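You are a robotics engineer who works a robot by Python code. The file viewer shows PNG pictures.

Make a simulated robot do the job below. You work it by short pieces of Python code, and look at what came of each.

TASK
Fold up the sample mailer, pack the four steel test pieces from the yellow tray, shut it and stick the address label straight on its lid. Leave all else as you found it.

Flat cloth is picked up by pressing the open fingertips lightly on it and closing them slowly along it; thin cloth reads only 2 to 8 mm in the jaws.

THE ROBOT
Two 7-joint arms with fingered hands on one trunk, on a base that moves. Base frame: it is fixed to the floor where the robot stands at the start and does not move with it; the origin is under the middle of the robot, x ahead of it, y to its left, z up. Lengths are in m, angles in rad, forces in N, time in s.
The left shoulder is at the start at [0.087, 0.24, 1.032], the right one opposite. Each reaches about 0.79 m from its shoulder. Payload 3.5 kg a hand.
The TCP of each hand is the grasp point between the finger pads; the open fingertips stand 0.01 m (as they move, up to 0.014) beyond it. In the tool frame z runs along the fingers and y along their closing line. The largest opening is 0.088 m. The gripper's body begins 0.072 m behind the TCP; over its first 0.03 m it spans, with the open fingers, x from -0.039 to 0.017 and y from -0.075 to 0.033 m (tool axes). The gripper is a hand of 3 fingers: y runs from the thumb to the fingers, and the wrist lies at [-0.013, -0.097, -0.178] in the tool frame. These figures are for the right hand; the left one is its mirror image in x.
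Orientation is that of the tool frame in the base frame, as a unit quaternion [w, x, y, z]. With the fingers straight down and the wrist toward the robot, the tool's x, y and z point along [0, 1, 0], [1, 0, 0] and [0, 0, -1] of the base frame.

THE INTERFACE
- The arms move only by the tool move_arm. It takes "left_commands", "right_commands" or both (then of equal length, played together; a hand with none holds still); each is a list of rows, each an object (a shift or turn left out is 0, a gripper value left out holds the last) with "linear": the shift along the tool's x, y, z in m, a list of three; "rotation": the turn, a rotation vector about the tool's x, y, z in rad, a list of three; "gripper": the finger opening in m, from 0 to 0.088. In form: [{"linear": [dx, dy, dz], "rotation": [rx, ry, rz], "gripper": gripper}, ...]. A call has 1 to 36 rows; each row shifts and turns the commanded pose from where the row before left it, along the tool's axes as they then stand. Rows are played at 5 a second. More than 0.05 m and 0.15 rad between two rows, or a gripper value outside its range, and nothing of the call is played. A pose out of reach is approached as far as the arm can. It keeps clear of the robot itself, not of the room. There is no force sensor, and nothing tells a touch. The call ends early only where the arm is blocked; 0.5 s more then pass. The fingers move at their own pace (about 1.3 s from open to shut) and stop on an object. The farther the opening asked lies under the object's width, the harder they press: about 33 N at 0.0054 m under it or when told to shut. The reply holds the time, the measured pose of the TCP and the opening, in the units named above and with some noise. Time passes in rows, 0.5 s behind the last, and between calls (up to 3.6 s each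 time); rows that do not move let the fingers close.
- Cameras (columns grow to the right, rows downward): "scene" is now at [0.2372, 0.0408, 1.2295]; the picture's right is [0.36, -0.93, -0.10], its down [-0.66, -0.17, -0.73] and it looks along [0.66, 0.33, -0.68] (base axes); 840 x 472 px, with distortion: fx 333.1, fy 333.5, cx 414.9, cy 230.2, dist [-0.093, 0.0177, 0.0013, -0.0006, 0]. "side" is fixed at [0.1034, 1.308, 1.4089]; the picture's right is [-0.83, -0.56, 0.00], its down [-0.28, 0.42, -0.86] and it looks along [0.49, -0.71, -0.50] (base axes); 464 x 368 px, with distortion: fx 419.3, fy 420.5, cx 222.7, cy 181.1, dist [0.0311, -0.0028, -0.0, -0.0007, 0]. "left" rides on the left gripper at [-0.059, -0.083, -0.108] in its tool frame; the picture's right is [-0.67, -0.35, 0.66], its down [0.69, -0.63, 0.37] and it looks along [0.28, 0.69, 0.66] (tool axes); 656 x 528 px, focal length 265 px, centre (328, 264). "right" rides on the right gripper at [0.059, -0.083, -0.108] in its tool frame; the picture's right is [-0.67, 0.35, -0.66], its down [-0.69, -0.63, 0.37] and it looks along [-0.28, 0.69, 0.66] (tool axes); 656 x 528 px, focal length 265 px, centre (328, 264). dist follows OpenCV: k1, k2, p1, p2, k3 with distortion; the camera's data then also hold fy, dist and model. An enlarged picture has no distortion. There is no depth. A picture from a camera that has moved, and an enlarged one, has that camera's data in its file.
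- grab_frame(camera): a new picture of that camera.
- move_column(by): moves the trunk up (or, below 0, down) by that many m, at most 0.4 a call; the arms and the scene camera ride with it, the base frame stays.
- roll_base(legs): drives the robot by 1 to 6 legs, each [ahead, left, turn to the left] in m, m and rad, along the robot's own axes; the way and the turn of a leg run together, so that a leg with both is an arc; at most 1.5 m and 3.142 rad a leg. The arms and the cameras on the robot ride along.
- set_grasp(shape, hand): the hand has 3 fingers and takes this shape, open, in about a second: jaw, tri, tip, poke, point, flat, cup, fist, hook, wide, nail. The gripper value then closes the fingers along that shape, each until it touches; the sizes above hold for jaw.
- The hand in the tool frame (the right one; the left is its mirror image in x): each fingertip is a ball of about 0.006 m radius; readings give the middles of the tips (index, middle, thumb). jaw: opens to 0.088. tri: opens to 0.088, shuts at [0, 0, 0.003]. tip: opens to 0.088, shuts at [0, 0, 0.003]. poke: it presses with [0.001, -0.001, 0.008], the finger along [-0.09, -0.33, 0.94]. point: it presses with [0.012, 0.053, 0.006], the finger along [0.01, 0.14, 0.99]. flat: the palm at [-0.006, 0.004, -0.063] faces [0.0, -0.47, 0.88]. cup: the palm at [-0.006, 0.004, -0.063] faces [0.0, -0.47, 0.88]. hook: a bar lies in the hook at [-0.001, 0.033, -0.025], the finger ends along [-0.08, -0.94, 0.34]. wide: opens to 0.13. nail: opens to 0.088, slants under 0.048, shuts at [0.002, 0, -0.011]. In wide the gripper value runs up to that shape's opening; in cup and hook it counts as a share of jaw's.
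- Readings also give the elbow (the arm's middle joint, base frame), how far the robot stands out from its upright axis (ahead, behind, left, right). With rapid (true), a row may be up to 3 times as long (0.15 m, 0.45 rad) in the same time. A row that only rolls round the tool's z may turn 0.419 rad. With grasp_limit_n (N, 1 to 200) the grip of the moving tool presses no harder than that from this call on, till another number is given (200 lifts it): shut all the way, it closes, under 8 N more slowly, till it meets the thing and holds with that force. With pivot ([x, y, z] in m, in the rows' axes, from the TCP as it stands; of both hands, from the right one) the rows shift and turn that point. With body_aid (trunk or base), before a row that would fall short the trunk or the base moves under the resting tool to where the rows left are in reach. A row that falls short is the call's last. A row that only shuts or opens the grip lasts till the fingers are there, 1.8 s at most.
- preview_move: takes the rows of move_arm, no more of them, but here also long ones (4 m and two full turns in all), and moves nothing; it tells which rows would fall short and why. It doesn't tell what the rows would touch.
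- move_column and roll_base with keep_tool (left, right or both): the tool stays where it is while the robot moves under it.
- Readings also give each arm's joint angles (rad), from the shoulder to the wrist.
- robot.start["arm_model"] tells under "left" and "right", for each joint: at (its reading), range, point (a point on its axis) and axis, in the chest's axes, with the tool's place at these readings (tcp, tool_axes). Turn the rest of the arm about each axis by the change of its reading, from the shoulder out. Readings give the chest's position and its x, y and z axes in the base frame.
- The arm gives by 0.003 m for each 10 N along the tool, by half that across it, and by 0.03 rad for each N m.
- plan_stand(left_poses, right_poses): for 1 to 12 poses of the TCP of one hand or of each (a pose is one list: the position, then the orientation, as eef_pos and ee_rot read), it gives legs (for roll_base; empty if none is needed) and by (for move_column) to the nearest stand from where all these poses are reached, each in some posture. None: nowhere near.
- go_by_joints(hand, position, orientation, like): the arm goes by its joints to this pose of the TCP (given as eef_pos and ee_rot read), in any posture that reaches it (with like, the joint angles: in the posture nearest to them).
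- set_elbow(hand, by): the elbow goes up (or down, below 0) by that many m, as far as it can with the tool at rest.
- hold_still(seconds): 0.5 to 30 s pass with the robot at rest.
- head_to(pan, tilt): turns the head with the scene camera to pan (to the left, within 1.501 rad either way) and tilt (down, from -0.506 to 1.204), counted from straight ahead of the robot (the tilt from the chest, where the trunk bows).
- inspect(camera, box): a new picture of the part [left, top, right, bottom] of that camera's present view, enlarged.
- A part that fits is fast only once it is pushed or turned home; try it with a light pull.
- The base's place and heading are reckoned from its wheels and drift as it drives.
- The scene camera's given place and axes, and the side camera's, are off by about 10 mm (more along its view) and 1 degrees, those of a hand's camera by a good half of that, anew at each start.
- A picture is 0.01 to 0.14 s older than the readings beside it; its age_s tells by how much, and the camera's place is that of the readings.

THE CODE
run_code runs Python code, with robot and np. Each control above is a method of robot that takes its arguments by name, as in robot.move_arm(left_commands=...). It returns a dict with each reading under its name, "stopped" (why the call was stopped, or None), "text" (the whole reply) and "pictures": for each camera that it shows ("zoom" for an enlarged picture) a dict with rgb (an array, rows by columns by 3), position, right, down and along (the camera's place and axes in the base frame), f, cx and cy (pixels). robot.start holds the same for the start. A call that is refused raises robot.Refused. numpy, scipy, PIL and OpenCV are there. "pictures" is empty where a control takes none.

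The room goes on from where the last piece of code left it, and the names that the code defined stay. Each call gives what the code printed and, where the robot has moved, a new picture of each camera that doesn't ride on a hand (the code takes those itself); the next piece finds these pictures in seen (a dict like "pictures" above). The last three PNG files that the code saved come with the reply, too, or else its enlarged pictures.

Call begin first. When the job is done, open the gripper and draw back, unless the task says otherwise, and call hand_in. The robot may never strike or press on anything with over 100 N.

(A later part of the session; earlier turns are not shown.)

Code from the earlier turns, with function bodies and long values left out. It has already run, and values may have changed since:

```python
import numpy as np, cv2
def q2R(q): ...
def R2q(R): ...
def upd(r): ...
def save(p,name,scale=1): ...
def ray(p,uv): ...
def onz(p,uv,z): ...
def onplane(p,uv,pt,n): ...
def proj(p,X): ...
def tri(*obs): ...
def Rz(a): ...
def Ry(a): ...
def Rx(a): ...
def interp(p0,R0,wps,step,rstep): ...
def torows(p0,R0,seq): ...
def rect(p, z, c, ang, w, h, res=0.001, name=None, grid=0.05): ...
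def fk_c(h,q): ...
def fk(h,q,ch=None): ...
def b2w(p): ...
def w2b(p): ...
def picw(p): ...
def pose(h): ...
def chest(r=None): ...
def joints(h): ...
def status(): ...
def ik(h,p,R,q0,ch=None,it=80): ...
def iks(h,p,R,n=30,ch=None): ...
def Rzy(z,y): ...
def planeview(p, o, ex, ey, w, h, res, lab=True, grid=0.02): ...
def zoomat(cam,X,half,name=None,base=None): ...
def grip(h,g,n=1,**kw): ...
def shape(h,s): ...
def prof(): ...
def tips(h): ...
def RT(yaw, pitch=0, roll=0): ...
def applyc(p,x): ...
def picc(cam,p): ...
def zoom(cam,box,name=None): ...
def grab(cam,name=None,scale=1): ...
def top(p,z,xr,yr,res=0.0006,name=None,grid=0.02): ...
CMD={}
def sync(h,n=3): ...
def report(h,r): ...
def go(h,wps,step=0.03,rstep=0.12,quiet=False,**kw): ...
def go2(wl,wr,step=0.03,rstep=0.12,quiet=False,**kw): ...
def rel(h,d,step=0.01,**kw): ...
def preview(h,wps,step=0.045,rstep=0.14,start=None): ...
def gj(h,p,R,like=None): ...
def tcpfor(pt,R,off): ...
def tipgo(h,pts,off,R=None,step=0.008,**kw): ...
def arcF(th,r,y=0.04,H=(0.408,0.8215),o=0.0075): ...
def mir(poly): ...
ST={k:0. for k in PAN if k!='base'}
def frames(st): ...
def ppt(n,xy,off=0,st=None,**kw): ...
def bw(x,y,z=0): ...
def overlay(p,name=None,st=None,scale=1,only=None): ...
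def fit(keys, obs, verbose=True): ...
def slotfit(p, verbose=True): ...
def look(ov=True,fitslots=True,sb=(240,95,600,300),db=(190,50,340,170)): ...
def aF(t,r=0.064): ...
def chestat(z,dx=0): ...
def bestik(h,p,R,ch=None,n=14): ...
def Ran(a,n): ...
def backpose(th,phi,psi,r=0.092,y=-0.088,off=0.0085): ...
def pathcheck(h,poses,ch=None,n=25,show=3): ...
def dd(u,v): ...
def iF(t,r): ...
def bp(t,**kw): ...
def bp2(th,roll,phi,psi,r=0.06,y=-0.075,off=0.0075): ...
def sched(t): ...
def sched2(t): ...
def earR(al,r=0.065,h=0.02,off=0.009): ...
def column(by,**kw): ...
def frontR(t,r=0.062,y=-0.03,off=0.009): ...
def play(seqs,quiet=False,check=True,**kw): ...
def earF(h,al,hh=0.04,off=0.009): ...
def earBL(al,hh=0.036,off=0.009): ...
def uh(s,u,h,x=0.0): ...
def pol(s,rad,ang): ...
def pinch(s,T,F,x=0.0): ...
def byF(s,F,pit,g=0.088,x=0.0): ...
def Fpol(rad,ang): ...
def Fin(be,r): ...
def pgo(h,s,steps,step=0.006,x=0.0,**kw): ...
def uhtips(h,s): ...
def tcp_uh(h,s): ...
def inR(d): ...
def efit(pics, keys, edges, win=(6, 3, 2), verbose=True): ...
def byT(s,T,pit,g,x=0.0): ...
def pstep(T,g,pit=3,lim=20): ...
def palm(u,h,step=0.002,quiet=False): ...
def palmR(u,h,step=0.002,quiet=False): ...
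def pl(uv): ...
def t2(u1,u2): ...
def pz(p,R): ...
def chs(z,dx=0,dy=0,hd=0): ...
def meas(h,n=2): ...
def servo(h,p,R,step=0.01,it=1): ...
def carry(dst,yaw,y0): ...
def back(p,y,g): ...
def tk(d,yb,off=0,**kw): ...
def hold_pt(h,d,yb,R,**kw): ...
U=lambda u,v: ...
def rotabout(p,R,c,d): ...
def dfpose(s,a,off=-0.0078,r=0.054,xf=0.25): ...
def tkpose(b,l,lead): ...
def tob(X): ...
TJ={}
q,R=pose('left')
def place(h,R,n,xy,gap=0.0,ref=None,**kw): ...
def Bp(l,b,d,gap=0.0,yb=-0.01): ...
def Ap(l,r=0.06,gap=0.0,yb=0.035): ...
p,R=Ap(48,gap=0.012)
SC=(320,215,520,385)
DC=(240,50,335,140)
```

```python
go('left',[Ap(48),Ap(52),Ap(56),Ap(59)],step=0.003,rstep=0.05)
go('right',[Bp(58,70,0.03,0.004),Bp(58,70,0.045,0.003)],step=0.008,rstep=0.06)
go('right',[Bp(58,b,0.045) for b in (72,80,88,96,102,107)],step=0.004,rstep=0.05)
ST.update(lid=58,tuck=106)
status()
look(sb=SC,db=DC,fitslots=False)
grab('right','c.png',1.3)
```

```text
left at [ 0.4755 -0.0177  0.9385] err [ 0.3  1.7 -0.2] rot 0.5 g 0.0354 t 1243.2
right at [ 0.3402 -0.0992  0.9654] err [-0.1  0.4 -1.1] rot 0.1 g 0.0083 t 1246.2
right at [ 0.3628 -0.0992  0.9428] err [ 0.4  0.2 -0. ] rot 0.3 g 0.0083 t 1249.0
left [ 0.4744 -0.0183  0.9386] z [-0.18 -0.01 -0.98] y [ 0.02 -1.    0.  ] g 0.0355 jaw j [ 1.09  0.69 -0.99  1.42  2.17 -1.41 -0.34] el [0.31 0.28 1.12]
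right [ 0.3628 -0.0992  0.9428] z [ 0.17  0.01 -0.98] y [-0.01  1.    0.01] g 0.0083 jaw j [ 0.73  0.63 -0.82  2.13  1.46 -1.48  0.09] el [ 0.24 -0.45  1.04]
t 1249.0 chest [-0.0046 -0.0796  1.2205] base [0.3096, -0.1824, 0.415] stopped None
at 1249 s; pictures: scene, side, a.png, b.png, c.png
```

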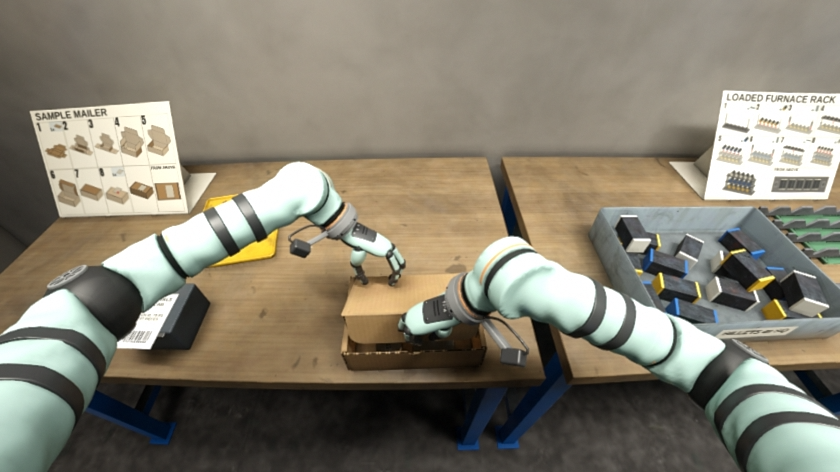

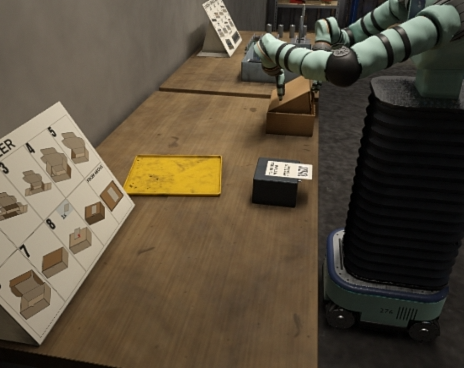

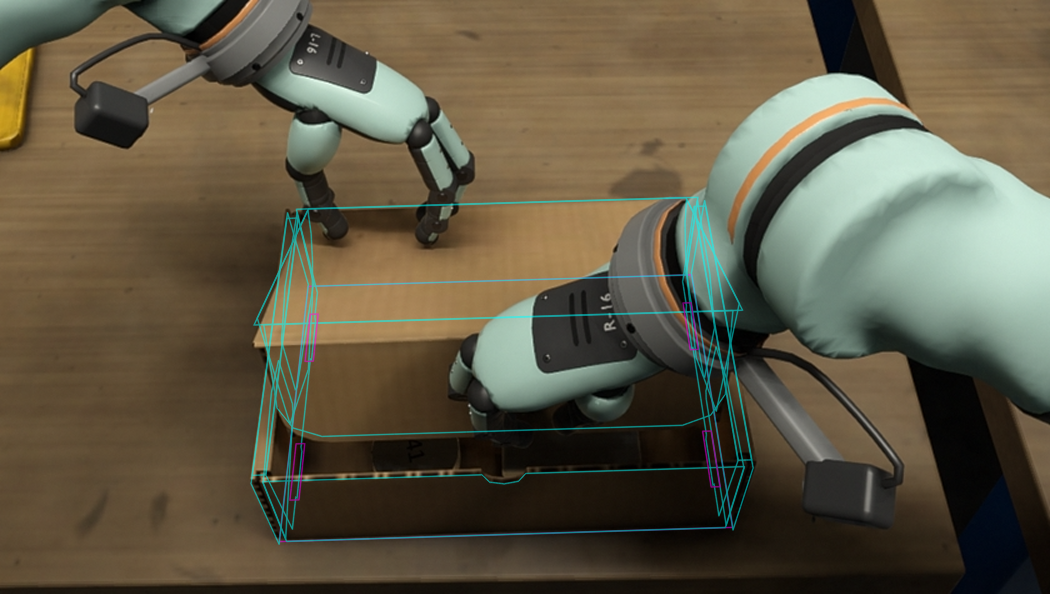

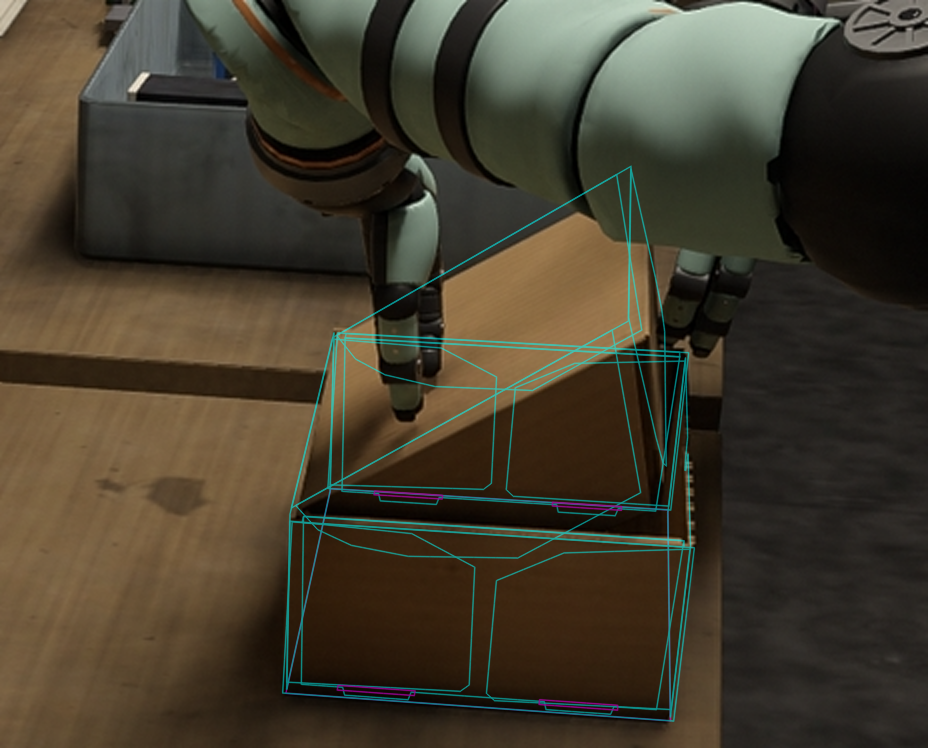

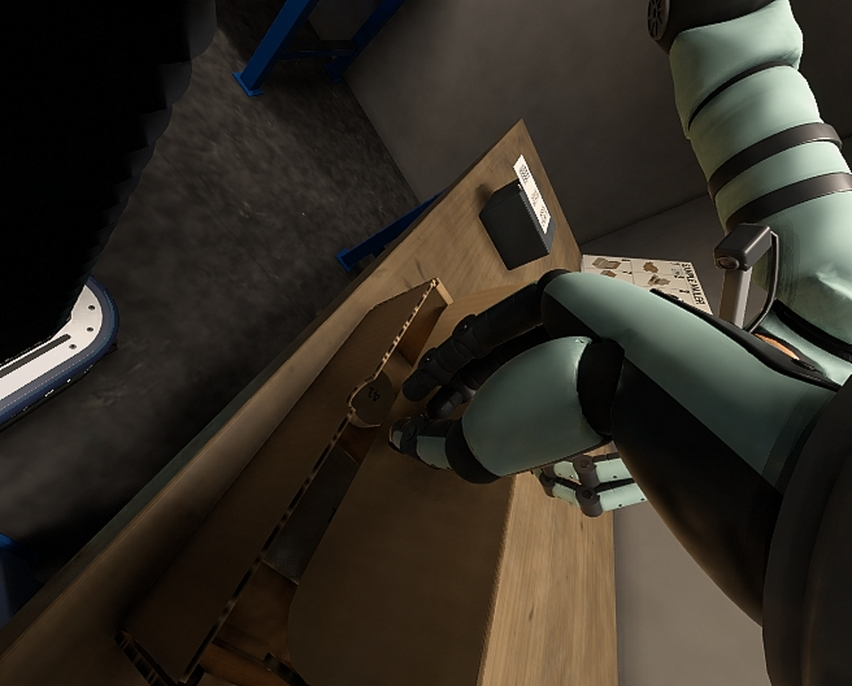

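```python
pB,RB=CMD['right']
sa=interp(*CMD['left'],[Ap(64),Ap(68),Ap(72)],0.0025,0.05)
n=len(sa)
sb_=[(pB+np.array([-0.003,0,-0.026])*(i+1)/n,RB,None) for i in range(n)]
play({'left':sa,'right':sb_})
ST.update(lid=72,tuck=106)
print(tips('right').round(4))
look(sb=SC,db=DC,fitslots=False)
grab('right','c.png',1.3)
```

```text
left at [ 0.4654 -0.0171  0.9296] err [-2.   2.4  1.9] rot 0.5 g 0.0355 t 1250.7
right at [ 0.359  -0.0986  0.9146] err [-0.4  0.8 -2.2] rot 0.3 g 0.0083 t 1250.7
[[ 0.3536 -0.089   0.91  ]
 [ 0.3688 -0.0881  0.9127]
 [ 0.3594 -0.1099  0.9117]]
at 1251 s; pictures: scene, side, a.png, b.png, c.png
```

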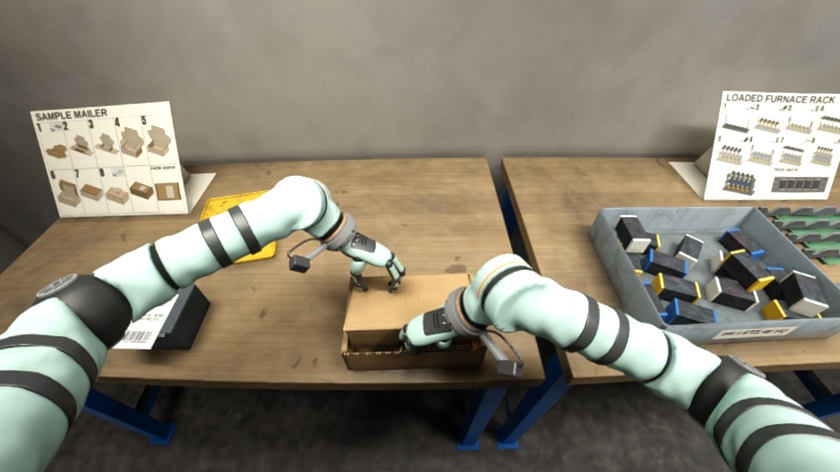

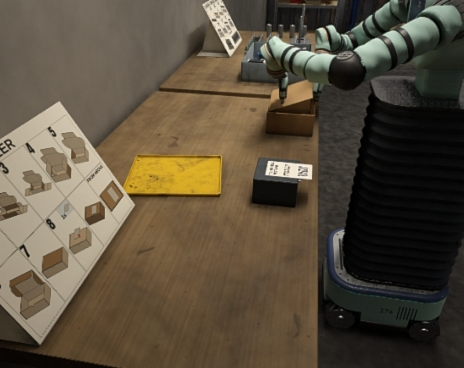

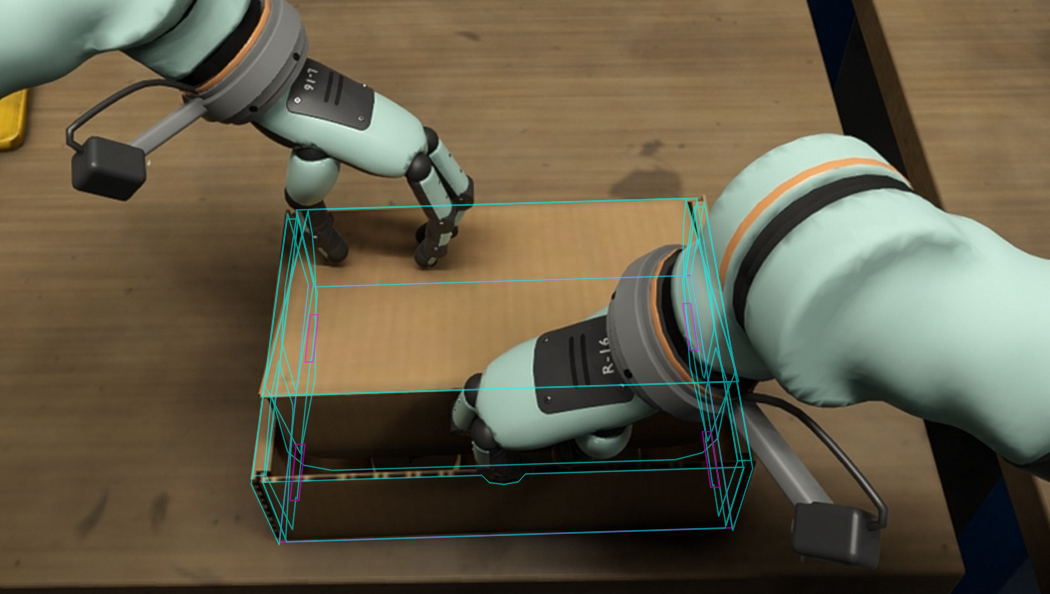

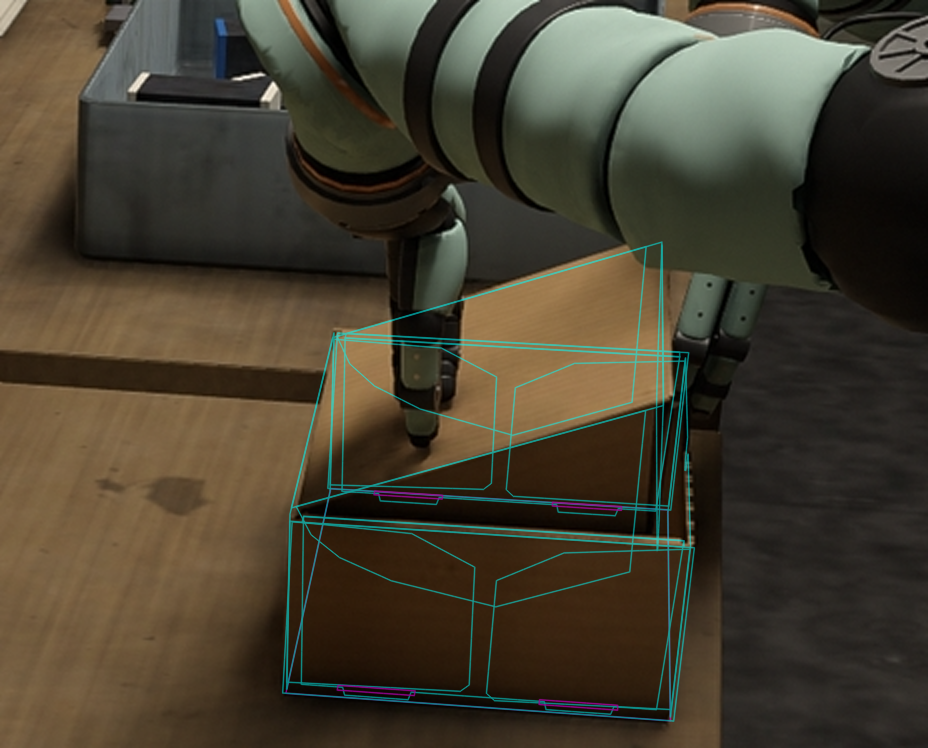

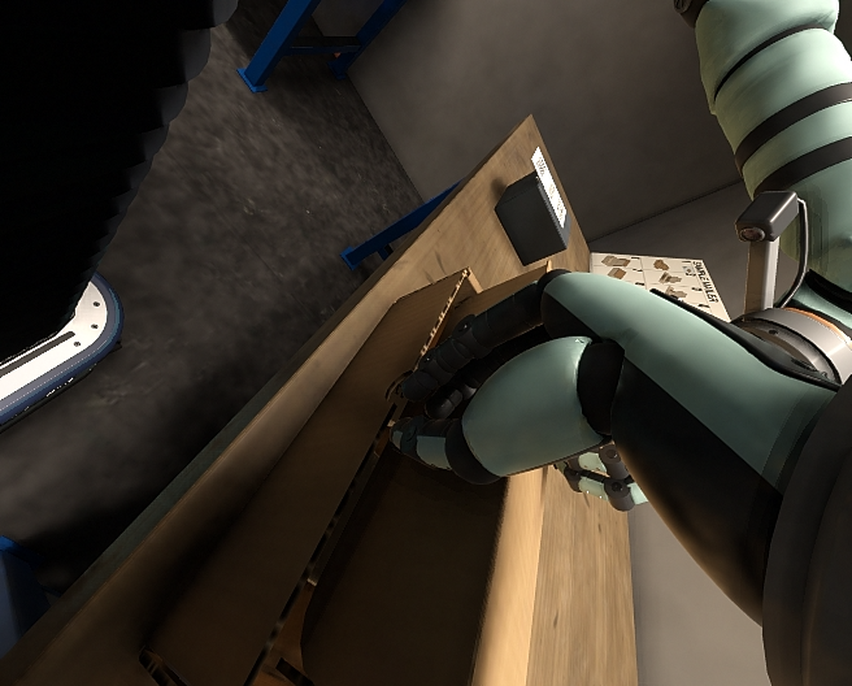

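```python
go('left',[Ap(76)],step=0.002)
rel('right',[-0.016,0,0.003],step=0.004)
rel('right',[0,0,0.06],step=0.02)
ST.update(lid=75,tuck=99)
look(sb=SC,db=DC,fitslots=False)
grab('right','c.png',1.3)
```

```text
left at [ 0.4655 -0.018   0.9278] err [-0.   1.5  3.8] rot 0.4 g 0.0345 t 1251.8
right at [ 0.3445 -0.0995  0.9187] err [ 1.1 -0.1 -1.1] rot 0.4 g 0.0083 t 1253.2
right at [ 0.3431 -0.0983  0.9777] err [-0.3  1.1 -2.1] rot 0.3 g 0.0083 t 1254.1
at 1254 s; pictures: scene, side, a.png, b.png, c.png
```

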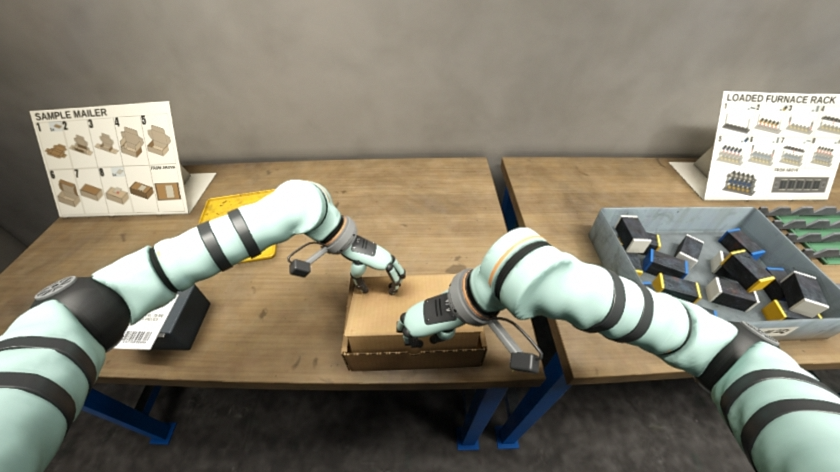

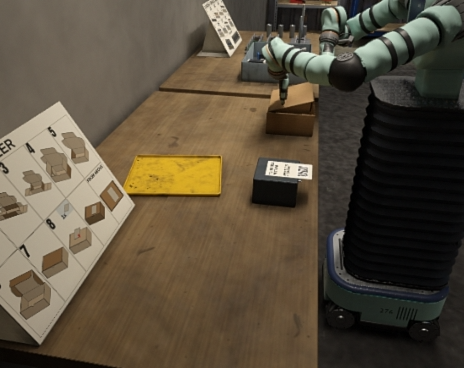

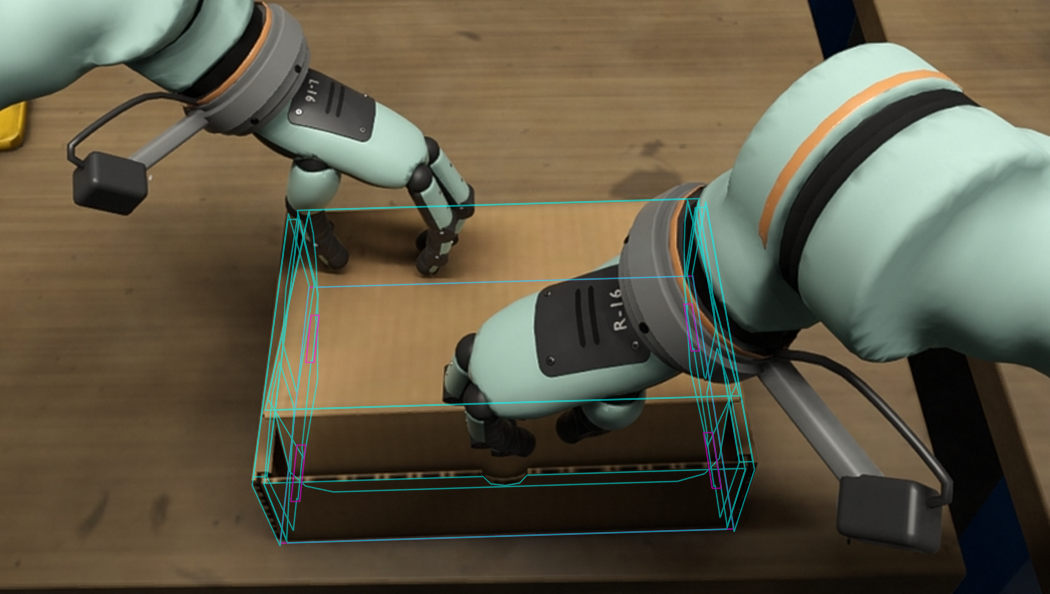

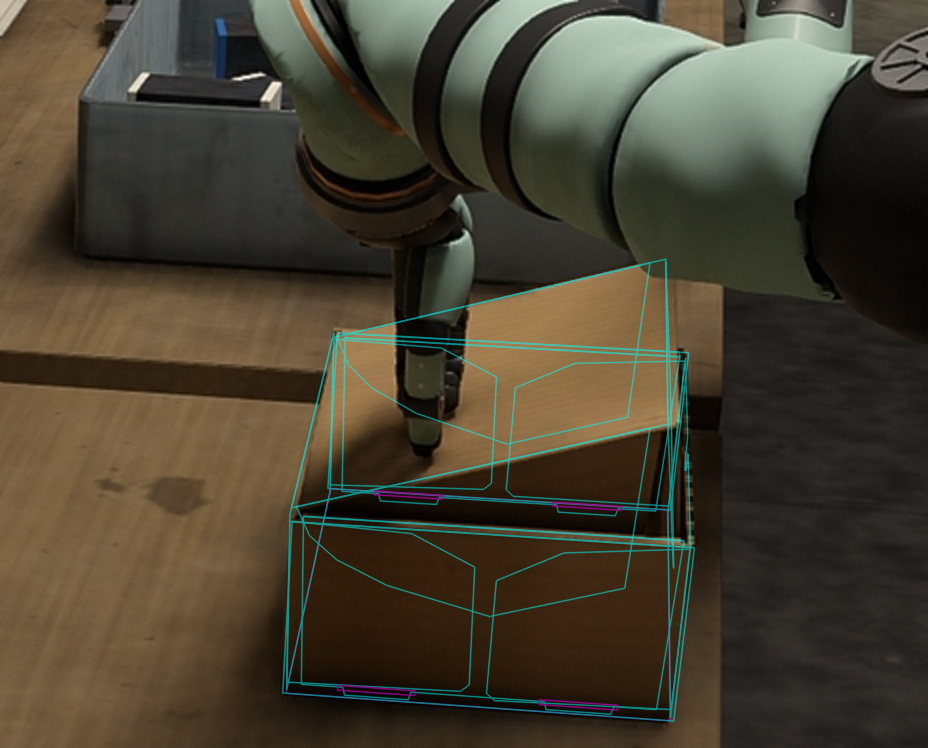

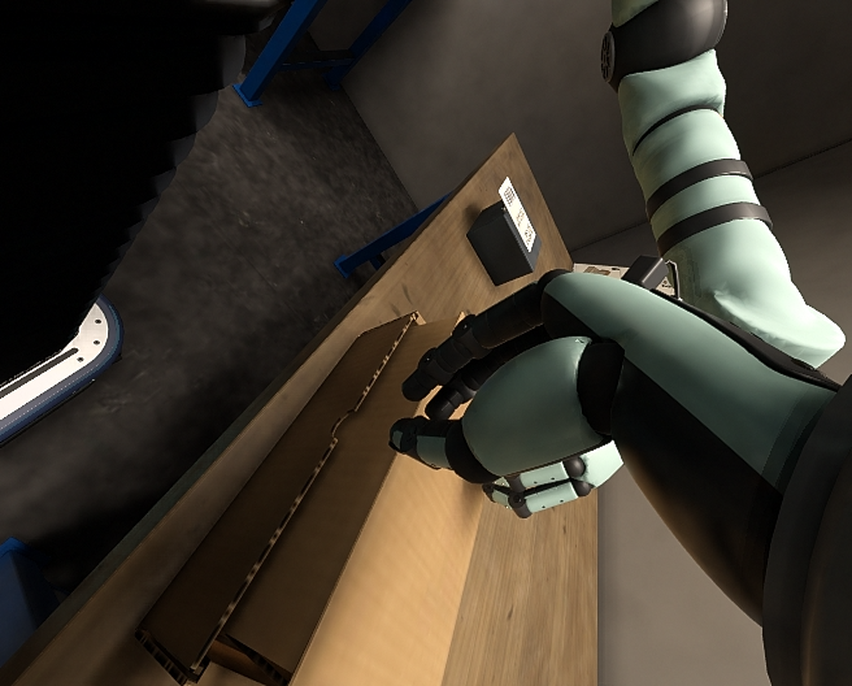

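```python
def Cp(l,gap=0.0): return place('right',RT(90+ST['yaw'],0,0),'lid',(0.285,-0.005),gap,ref=0,lid=l)
go('right',[Cp(76,0.025),Cp(76,0.004),Cp(77)],step=0.008)
rel('left',[0,0.01,0.04],step=0.01)
go('right',[Cp(l) for l in (80,83,86,89,92)],step=0.003)
ST.update(lid=92,tuck=88)
print(tips('right').round(4))
look(sb=SC,db=DC,fitslots=False,ov=False)
grab('right','c.png',1.3)
```

```text
right at [ 0.3969 -0.0931  0.9412] err [ 0.4  0.8 -1.8] rot 0.3 g 0.0083 t 1257.0
left at [ 0.4654 -0.0058  0.9644] err [-0.1  3.8  0.4] rot 0.1 g 0.0357 t 1258.5
right at [ 0.3923 -0.0931  0.9087] err [ 2.1  1.  -0.7] rot 0.3 g 0.0079 t 1261.7
[[ 0.3876 -0.0831  0.9052]
 [ 0.4014 -0.0825  0.9063]
 [ 0.3921 -0.1044  0.9059]]
at 1262 s; pictures: scene, side, a.png, b.png, c.png
```

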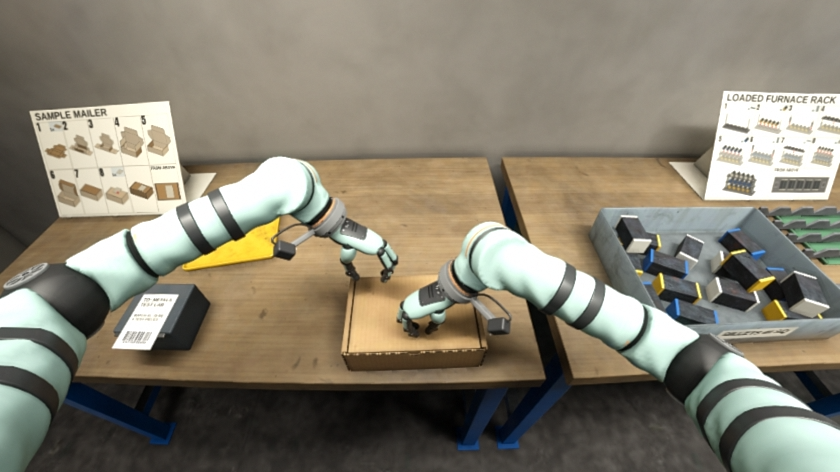

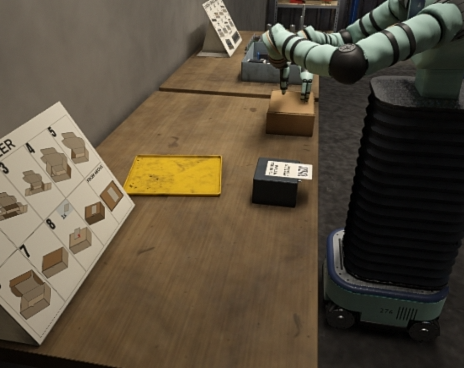

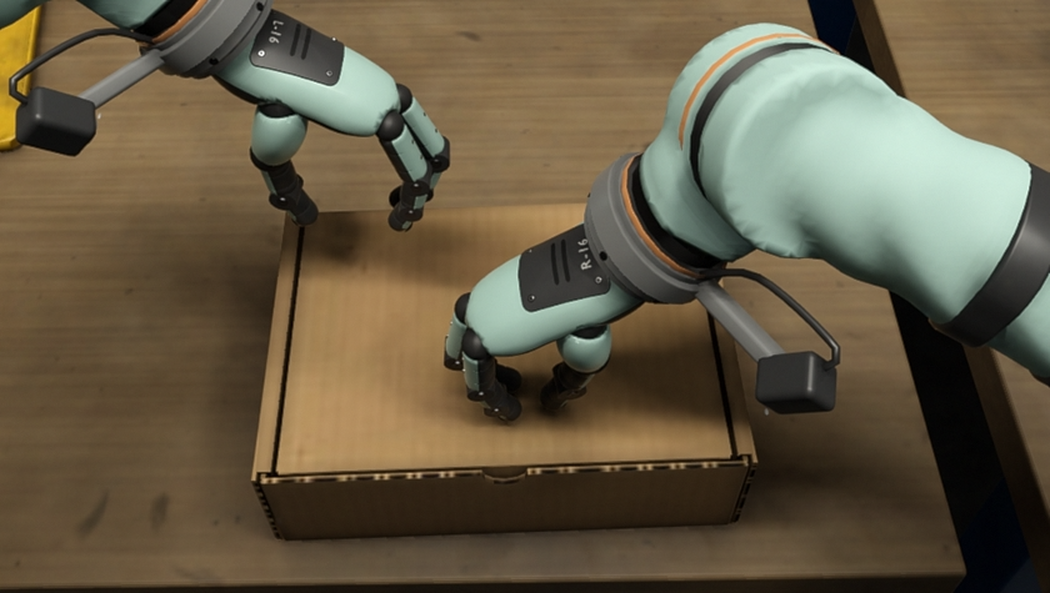

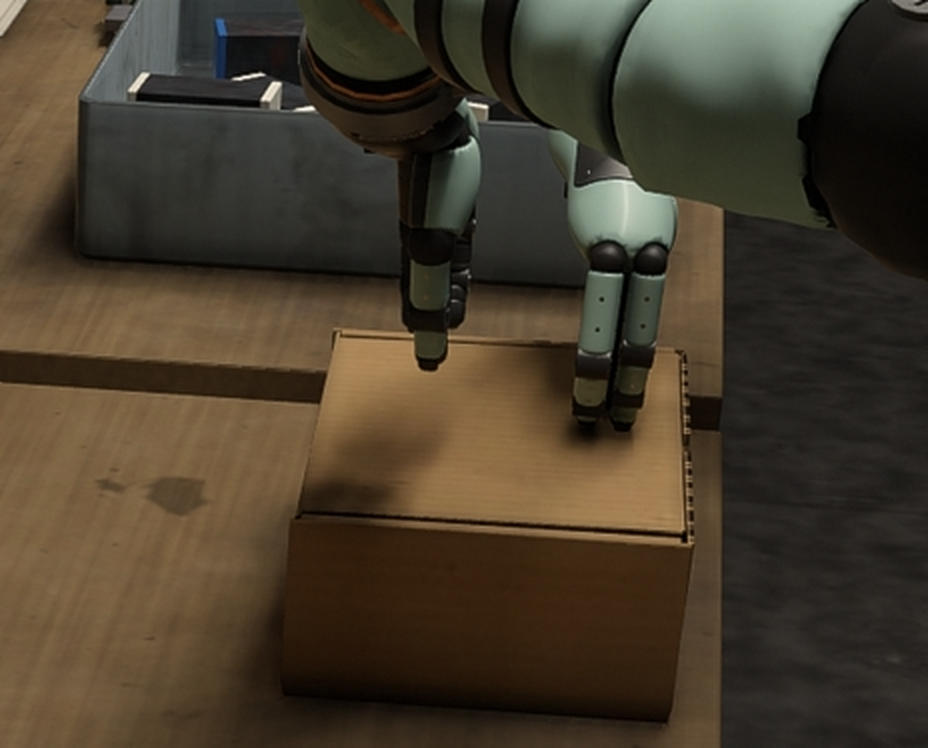

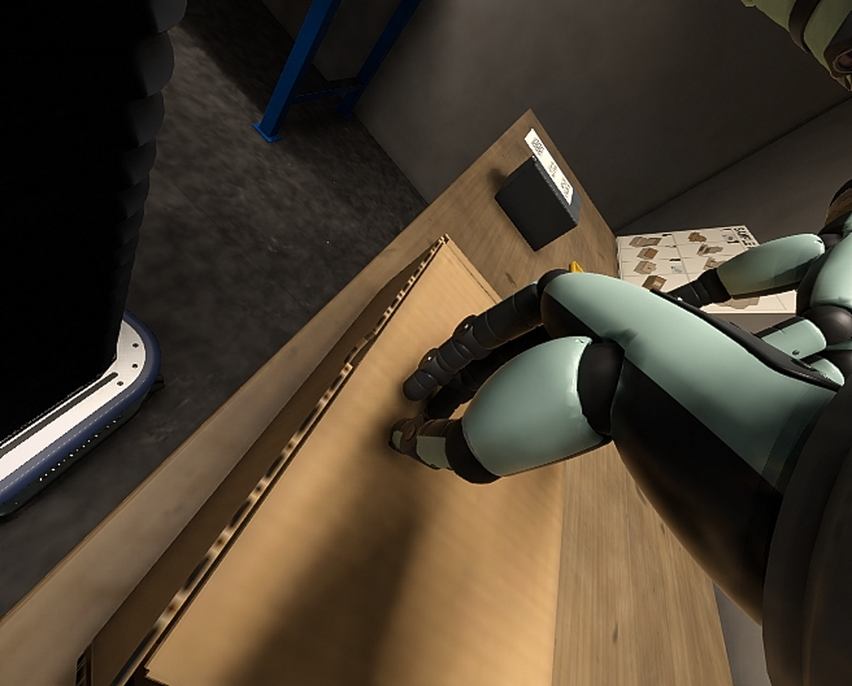

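```python
rel('right',[0,0,-0.0035],step=0.002); print(tips('right').round(4))
rel('right',[0,0,0.012],step=0.003)
go2({'right':[(CMD['right'][0]+np.array([0,0,0.04]),None),(np.array([0.42,-0.26,0.99]),RT(70,5))],'left':[(np.array([0.44,0.15,1.0]),RT(-60,5))]}) if False else None
go('right',[(CMD['right'][0]+np.array([0,0,0.04]),None),(np.array([0.42,-0.26,0.99]),RT(70,5))])
go('left',[(np.array([0.44,0.15,1.0]),RT(-60,5))])
upd(robot.hold_still(seconds=4))
look(sb=SC,db=DC,fitslots=False,ov=False)
c=zoomat('right',bw(-0.03,0,0.89),130,'c.png')
```

```text
right at [ 0.3914 -0.0942  0.9052] err [ 1.3 -0.2 -0.7] rot 0.3 g 0.0086 t 1262.6
[[ 0.3862 -0.0835  0.902 ]
 [ 0.4006 -0.0837  0.9029]
 [ 0.3913 -0.1055  0.9024]]
right at [ 0.3905 -0.0929  0.9169] err [ 0.3  1.1 -1. ] rot 0.4 g 0.0073 t 1263.7
right at [ 0.4202 -0.2603  0.9882] err [ 0.2 -0.3 -1.8] rot 0.5 g 0.0073 t 1266.4
left at [0.4378 0.1546 1.0009] err [-2.2  4.6  0.9] rot 0.3 g 0.0357 t 1268.1
at 1272 s; pictures: scene, side, a.png, b.png, c.png
```

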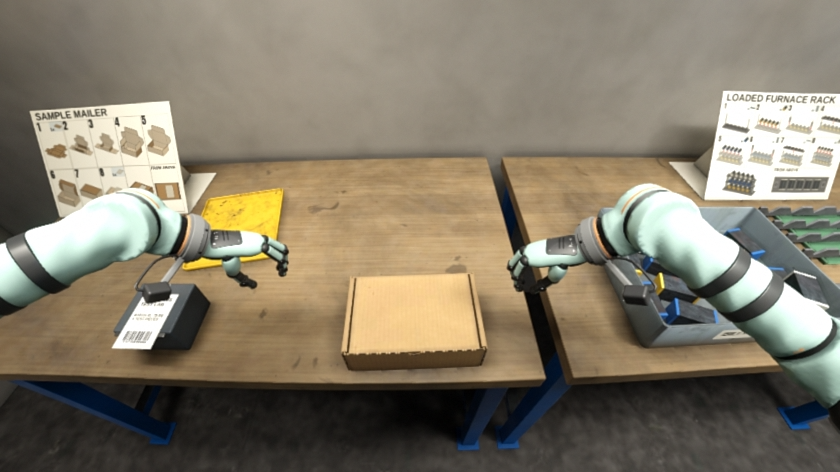

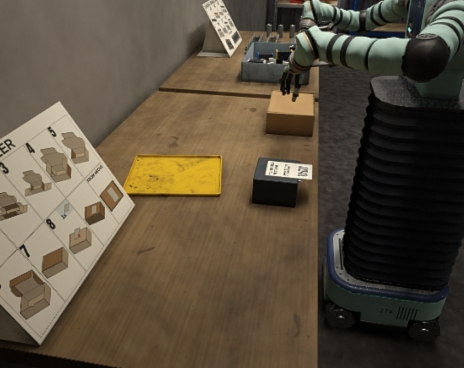

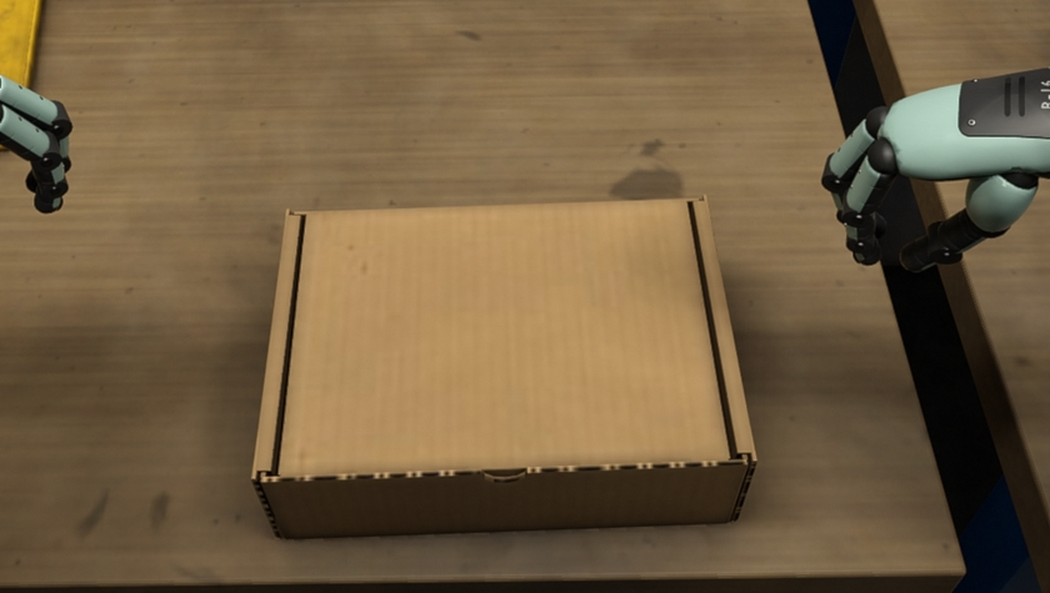

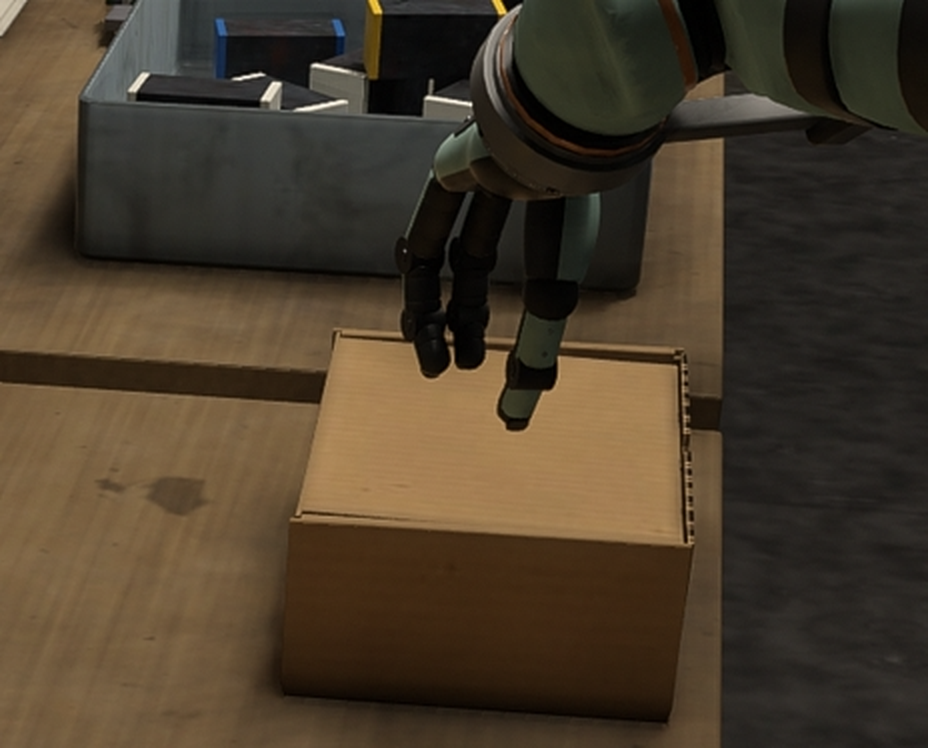

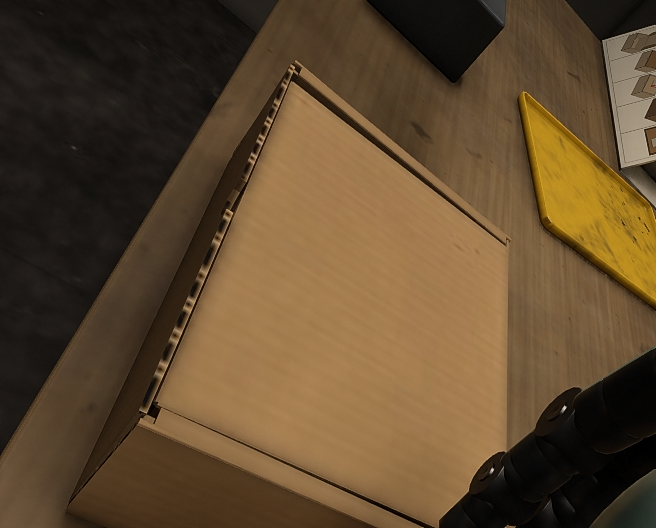

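```python
upd(robot.head_to(pan=0.75,tilt=0.75))
go('left',[(np.array([0.46,0.06,0.99]),RT(-75,5))])
a=zoomat('scene',np.array([0.42,0.42,0.89]),55); save(a,'a.png',1.25)
b=zoom('side',(245,145,325,212)); save(b,'b.png',2)
c=zoom('side',(60,185,140,250)); save(c,'c.png',2)
```

```text
left at [0.4578 0.0604 0.9885] err [-2.2  0.4 -1.5] rot 0.3 g 0.0357 t 1274.8
at 1275 s; pictures: scene, side, a.png, b.png, c.png
```

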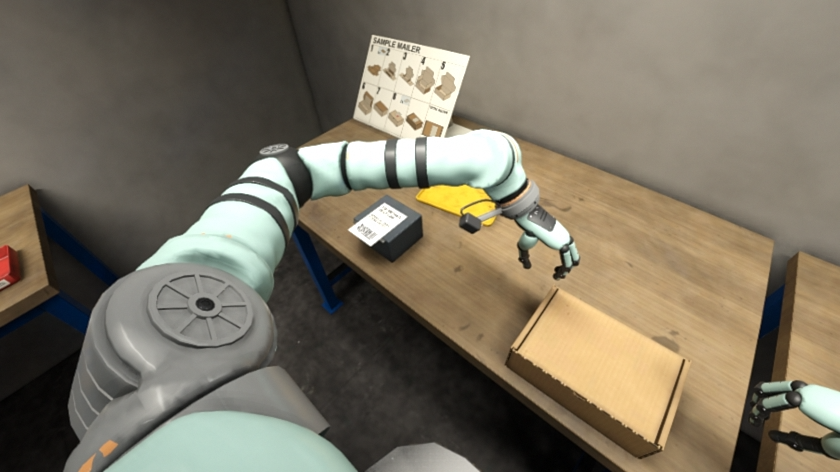

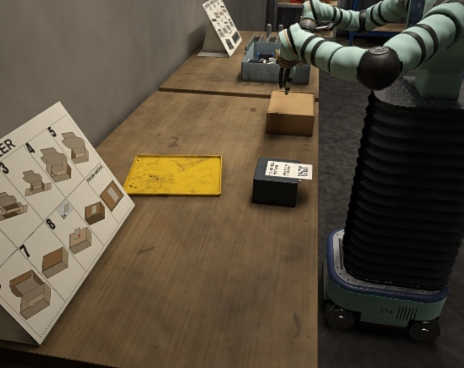

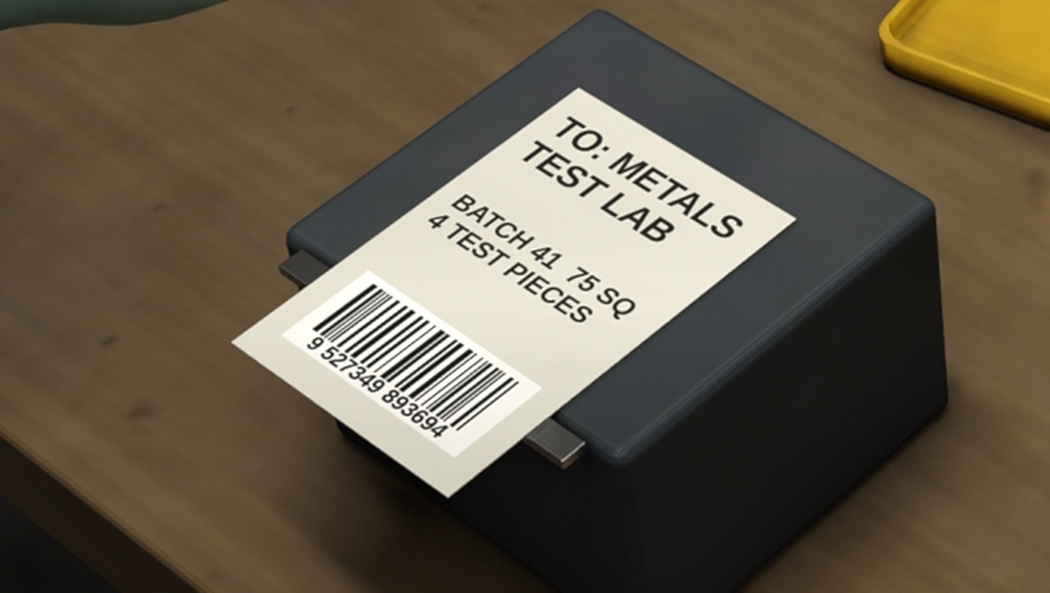

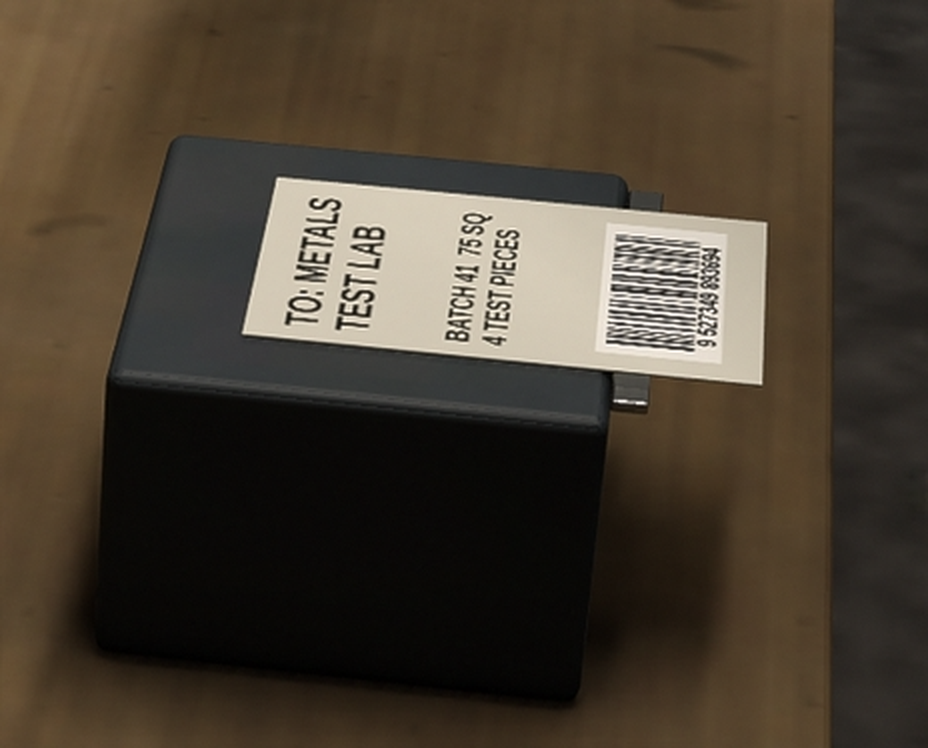

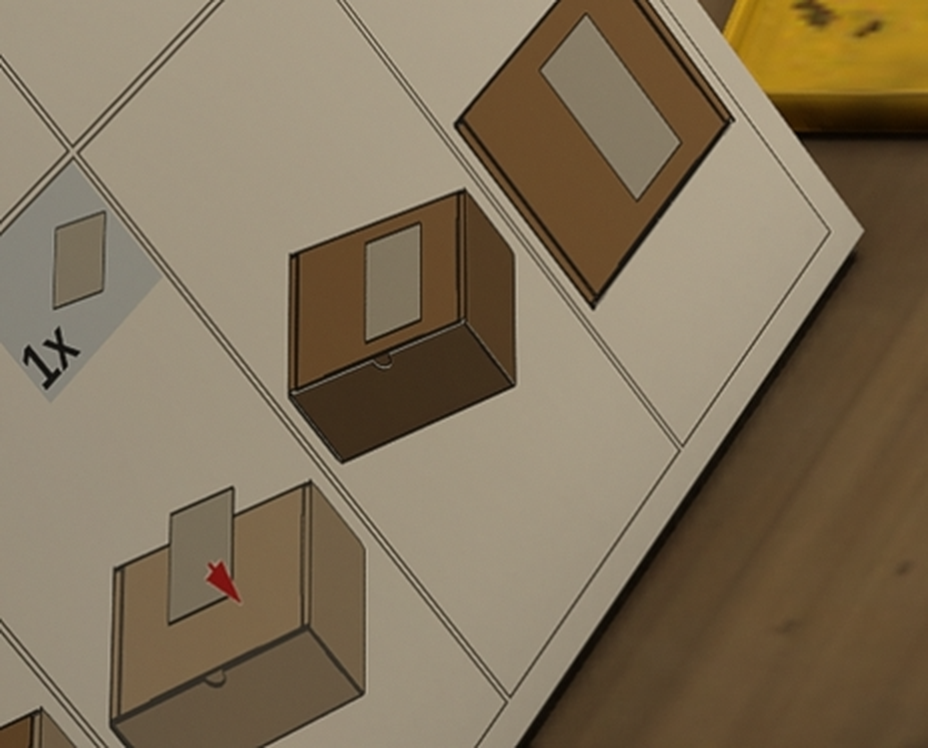

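```python
Ua=lambda u,v:((u+0.5)/1.25-0.5,(v+0.5)/1.25-0.5); Ub=lambda u,v:((u+0.5)/2-0.5,(v+0.5)/2-0.5)
LC={}
for k,(u,v) in {'FL':((578,88),(242,334)),'FR':((796,218),(277,177)),'NL':((232,342),(762,384)),'NR':((449,497),(767,222))}.items():
    X,e=tri((a,Ua(*u)),(b,Ub(*v))); LC[k]=X; print(k,X.round(4),np.round(e,4),onz(a,Ua(*u),0.895).round(4))
pick=np.array([0.371,0.422,0.895]); plc=np.array([0.39,-0.096,0.92])
for cfg in [(1.10,-0.10,-0.06,0),(1.14,-0.09,-0.06,0),(1.10,-0.12,-0.10,0)]:
    ch=chs(*cfg); print(cfg)
    P_=[(pick+np.array([-0.06,0,0]),RT(0,88)),(pick,RT(0,88)),(pick+np.array([0,0,0.07]),RT(0,85))]+[(pick+(plc-pick)*t+np.array([0,0,0.06]),RT(0,82)) for t in np.linspace(0.1,1,10)]+[(plc,RT(0,78)),(plc+np.array([-0.05,0,0]),RT(0,78))]
    res=pathcheck('left',P_,ch,n=14,show=3)
status()
```

```text
FL [0.4759 0.4599 0.8955] [0.0002 0.0002] [0.476  0.4604 0.895 ]
FR [0.4755 0.3839 0.8958] [0.0002 0.0002] [0.4759 0.3845 0.895 ]
NL [0.3621 0.4605 0.8954] [0.0003 0.0003] [0.362  0.4608 0.895 ]
NR [0.3617 0.3842 0.8954] [0.0002 0.0002] [0.3617 0.3846 0.895 ]
(1.1, -0.1, -0.06, 0)
  n 15 / 15 margin 0.22 [-0.33  1.02 -0.06  1.74  0.68  1.3  -0.45] [ 0.17 -0.06 -0.88  1.9   0.94  0.97 -1.91] el [-0.12  0.43  0.95]
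  n 15 / 15 margin 0.22 [-0.32  1.09 -0.13  1.75  0.73  1.38 -0.52] [ 0.24 -0.01 -0.93  1.9   0.99  1.08 -1.98] el [-0.11  0.44  0.97]
  n 15 / 15 margin 0.22 [-0.32  1.13 -0.18  1.75  0.75  1.43 -0.56] [ 0.28  0.02 -0.95  1.9   1.02  1.13 -2.01] el [-0.1   0.45  0.98]
(1.14, -0.09, -0.06, 0)
  n 15 / 15 margin 0.32 [ 0.32  1.43 -1.29  1.62  0.78  2.22 -1.02] [ 0.64  0.24 -1.33  1.78  1.06  1.83 -2.18] el [0.02 0.47 1.07]
  n 15 / 15 margin 0.05 [-0.27  0.61  0.19  1.59  0.16  1.08 -0.02] [-0.11 -0.26 -0.71  1.75  0.43  0.74 -1.35] el [-0.13  0.36  0.91]
  n 15 / 15 margin 0.05 [-0.1   0.2   0.64  1.6  -0.65  1.06  0.59] [-0.11 -0.26 -0.71  1.75  0.43  0.74 -1.35] el [-0.09  0.26  0.85]
(1.1, -0.12, -0.1, 0)
  n 15 / 15 margin 0.27 [-0.15  1.33 -0.44  1.59  0.85  1.66 -0.58] [ 0.4   0.22 -0.97  1.98  1.15  1.28 -2.07] el [-0.07  0.43  1.01]
  n 15 / 15 margin 0.05 [ 1.06  1.51 -2.18  1.61  0.74  2.69 -1.19] [ 1.16  0.45 -1.64  1.99  1.02  2.52 -2.55] el [0.07 0.42 1.09]
  n 10 / 15 margin 0.05 [ 0.08  0.22  0.85  1.6   2.81 -1.04 -1.71] [ 0.03 -0.3  -0.07  2.2   1.87 -0.15 -2.08] el [-0.07  0.22  0.8 ]
left [0.4578 0.0604 0.9885] z [ 0.02 -0.09 -1.  ] y [ 0.26 -0.96  0.09] g 0.0357 jaw j [ 0.92  1.07 -0.86  1.87  1.96 -1.12 -0.2 ] el [0.24 0.38 1.15]
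right [ 0.4195 -0.2615  0.9885] z [ 0.03  0.09 -1.  ] y [0.34 0.94 0.09] g 0.0073 jaw j [ 0.56  1.02 -0.43  2.04  1.87 -1.38 -0.04] el [ 0.18 -0.56  1.09]
t 1274.8 chest [-0.0048 -0.0812  1.2206] base [0.3096, -0.1824, 0.415] stopped None
at 1275 s; pictures: none, as the robot has not moved
```

```python
go('left',[(np.array([0.45,0.20,1.05]),RT(-45,5)),(np.array([0.44,0.38,1.10]),RT(-10,15),0.03)])
r=upd(robot.roll_base(legs=[[-0.10,0.02,0.0]])); print(r['stopped'],r['robot x, y, heading'])
for h in('left','right'): sync(h,1)
pre=np.array([0.34,0.42,1.10])
for q0 in ([0.3,1.4,-1.0,1.7,0.8,2.0,-0.9],[-0.1,1.3,-0.55,1.65,0.8,1.7,-0.7]):
    q,ok=ik('left',pre,RT(0,75),q0); print(ok,q.round(2),fk('left',q)[2][3].round(2))
print(preview('left',[(pre,RT(0,75)),(np.array([0.30,0.42,0.895]),RT(0,88)),(pick,RT(0,88))]))
status()
```

```text
left at [0.4377 0.3828 1.0972] err [-2.3  2.8 -2.8] rot 0.3 g 0.0289 t 1278.6
None [0.2135, -0.2012, 0.408]
True [ 0.34  1.83 -1.13  2.    1.37  1.57 -0.72] [-0.03  0.47  1.28]
True [-0.21  1.75 -0.5   1.97  1.39  1.43 -0.69] [-0.05  0.48  1.26]
every row is in reach
left [0.3389 0.4011 1.0973] z [ 0.26 -0.05 -0.97] y [ 0.95 -0.17  0.26] g 0.0289 jaw j [ 0.54  2.14 -0.85  2.    2.25 -0.22 -0.19] el [-0.06  0.45  1.37]
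right [ 0.3196 -0.2411  0.9894] z [ 0.03  0.09 -1.  ] y [0.34 0.94 0.09] g 0.0073 jaw j [ 0.56  1.01 -0.43  2.04  1.87 -1.38 -0.04] el [ 0.08 -0.54  1.09]
t 1281.3 chest [-0.105  -0.06    1.2216] base [0.2139, -0.2011, 0.408] stopped None
at 1281 s; pictures: scene, side
```

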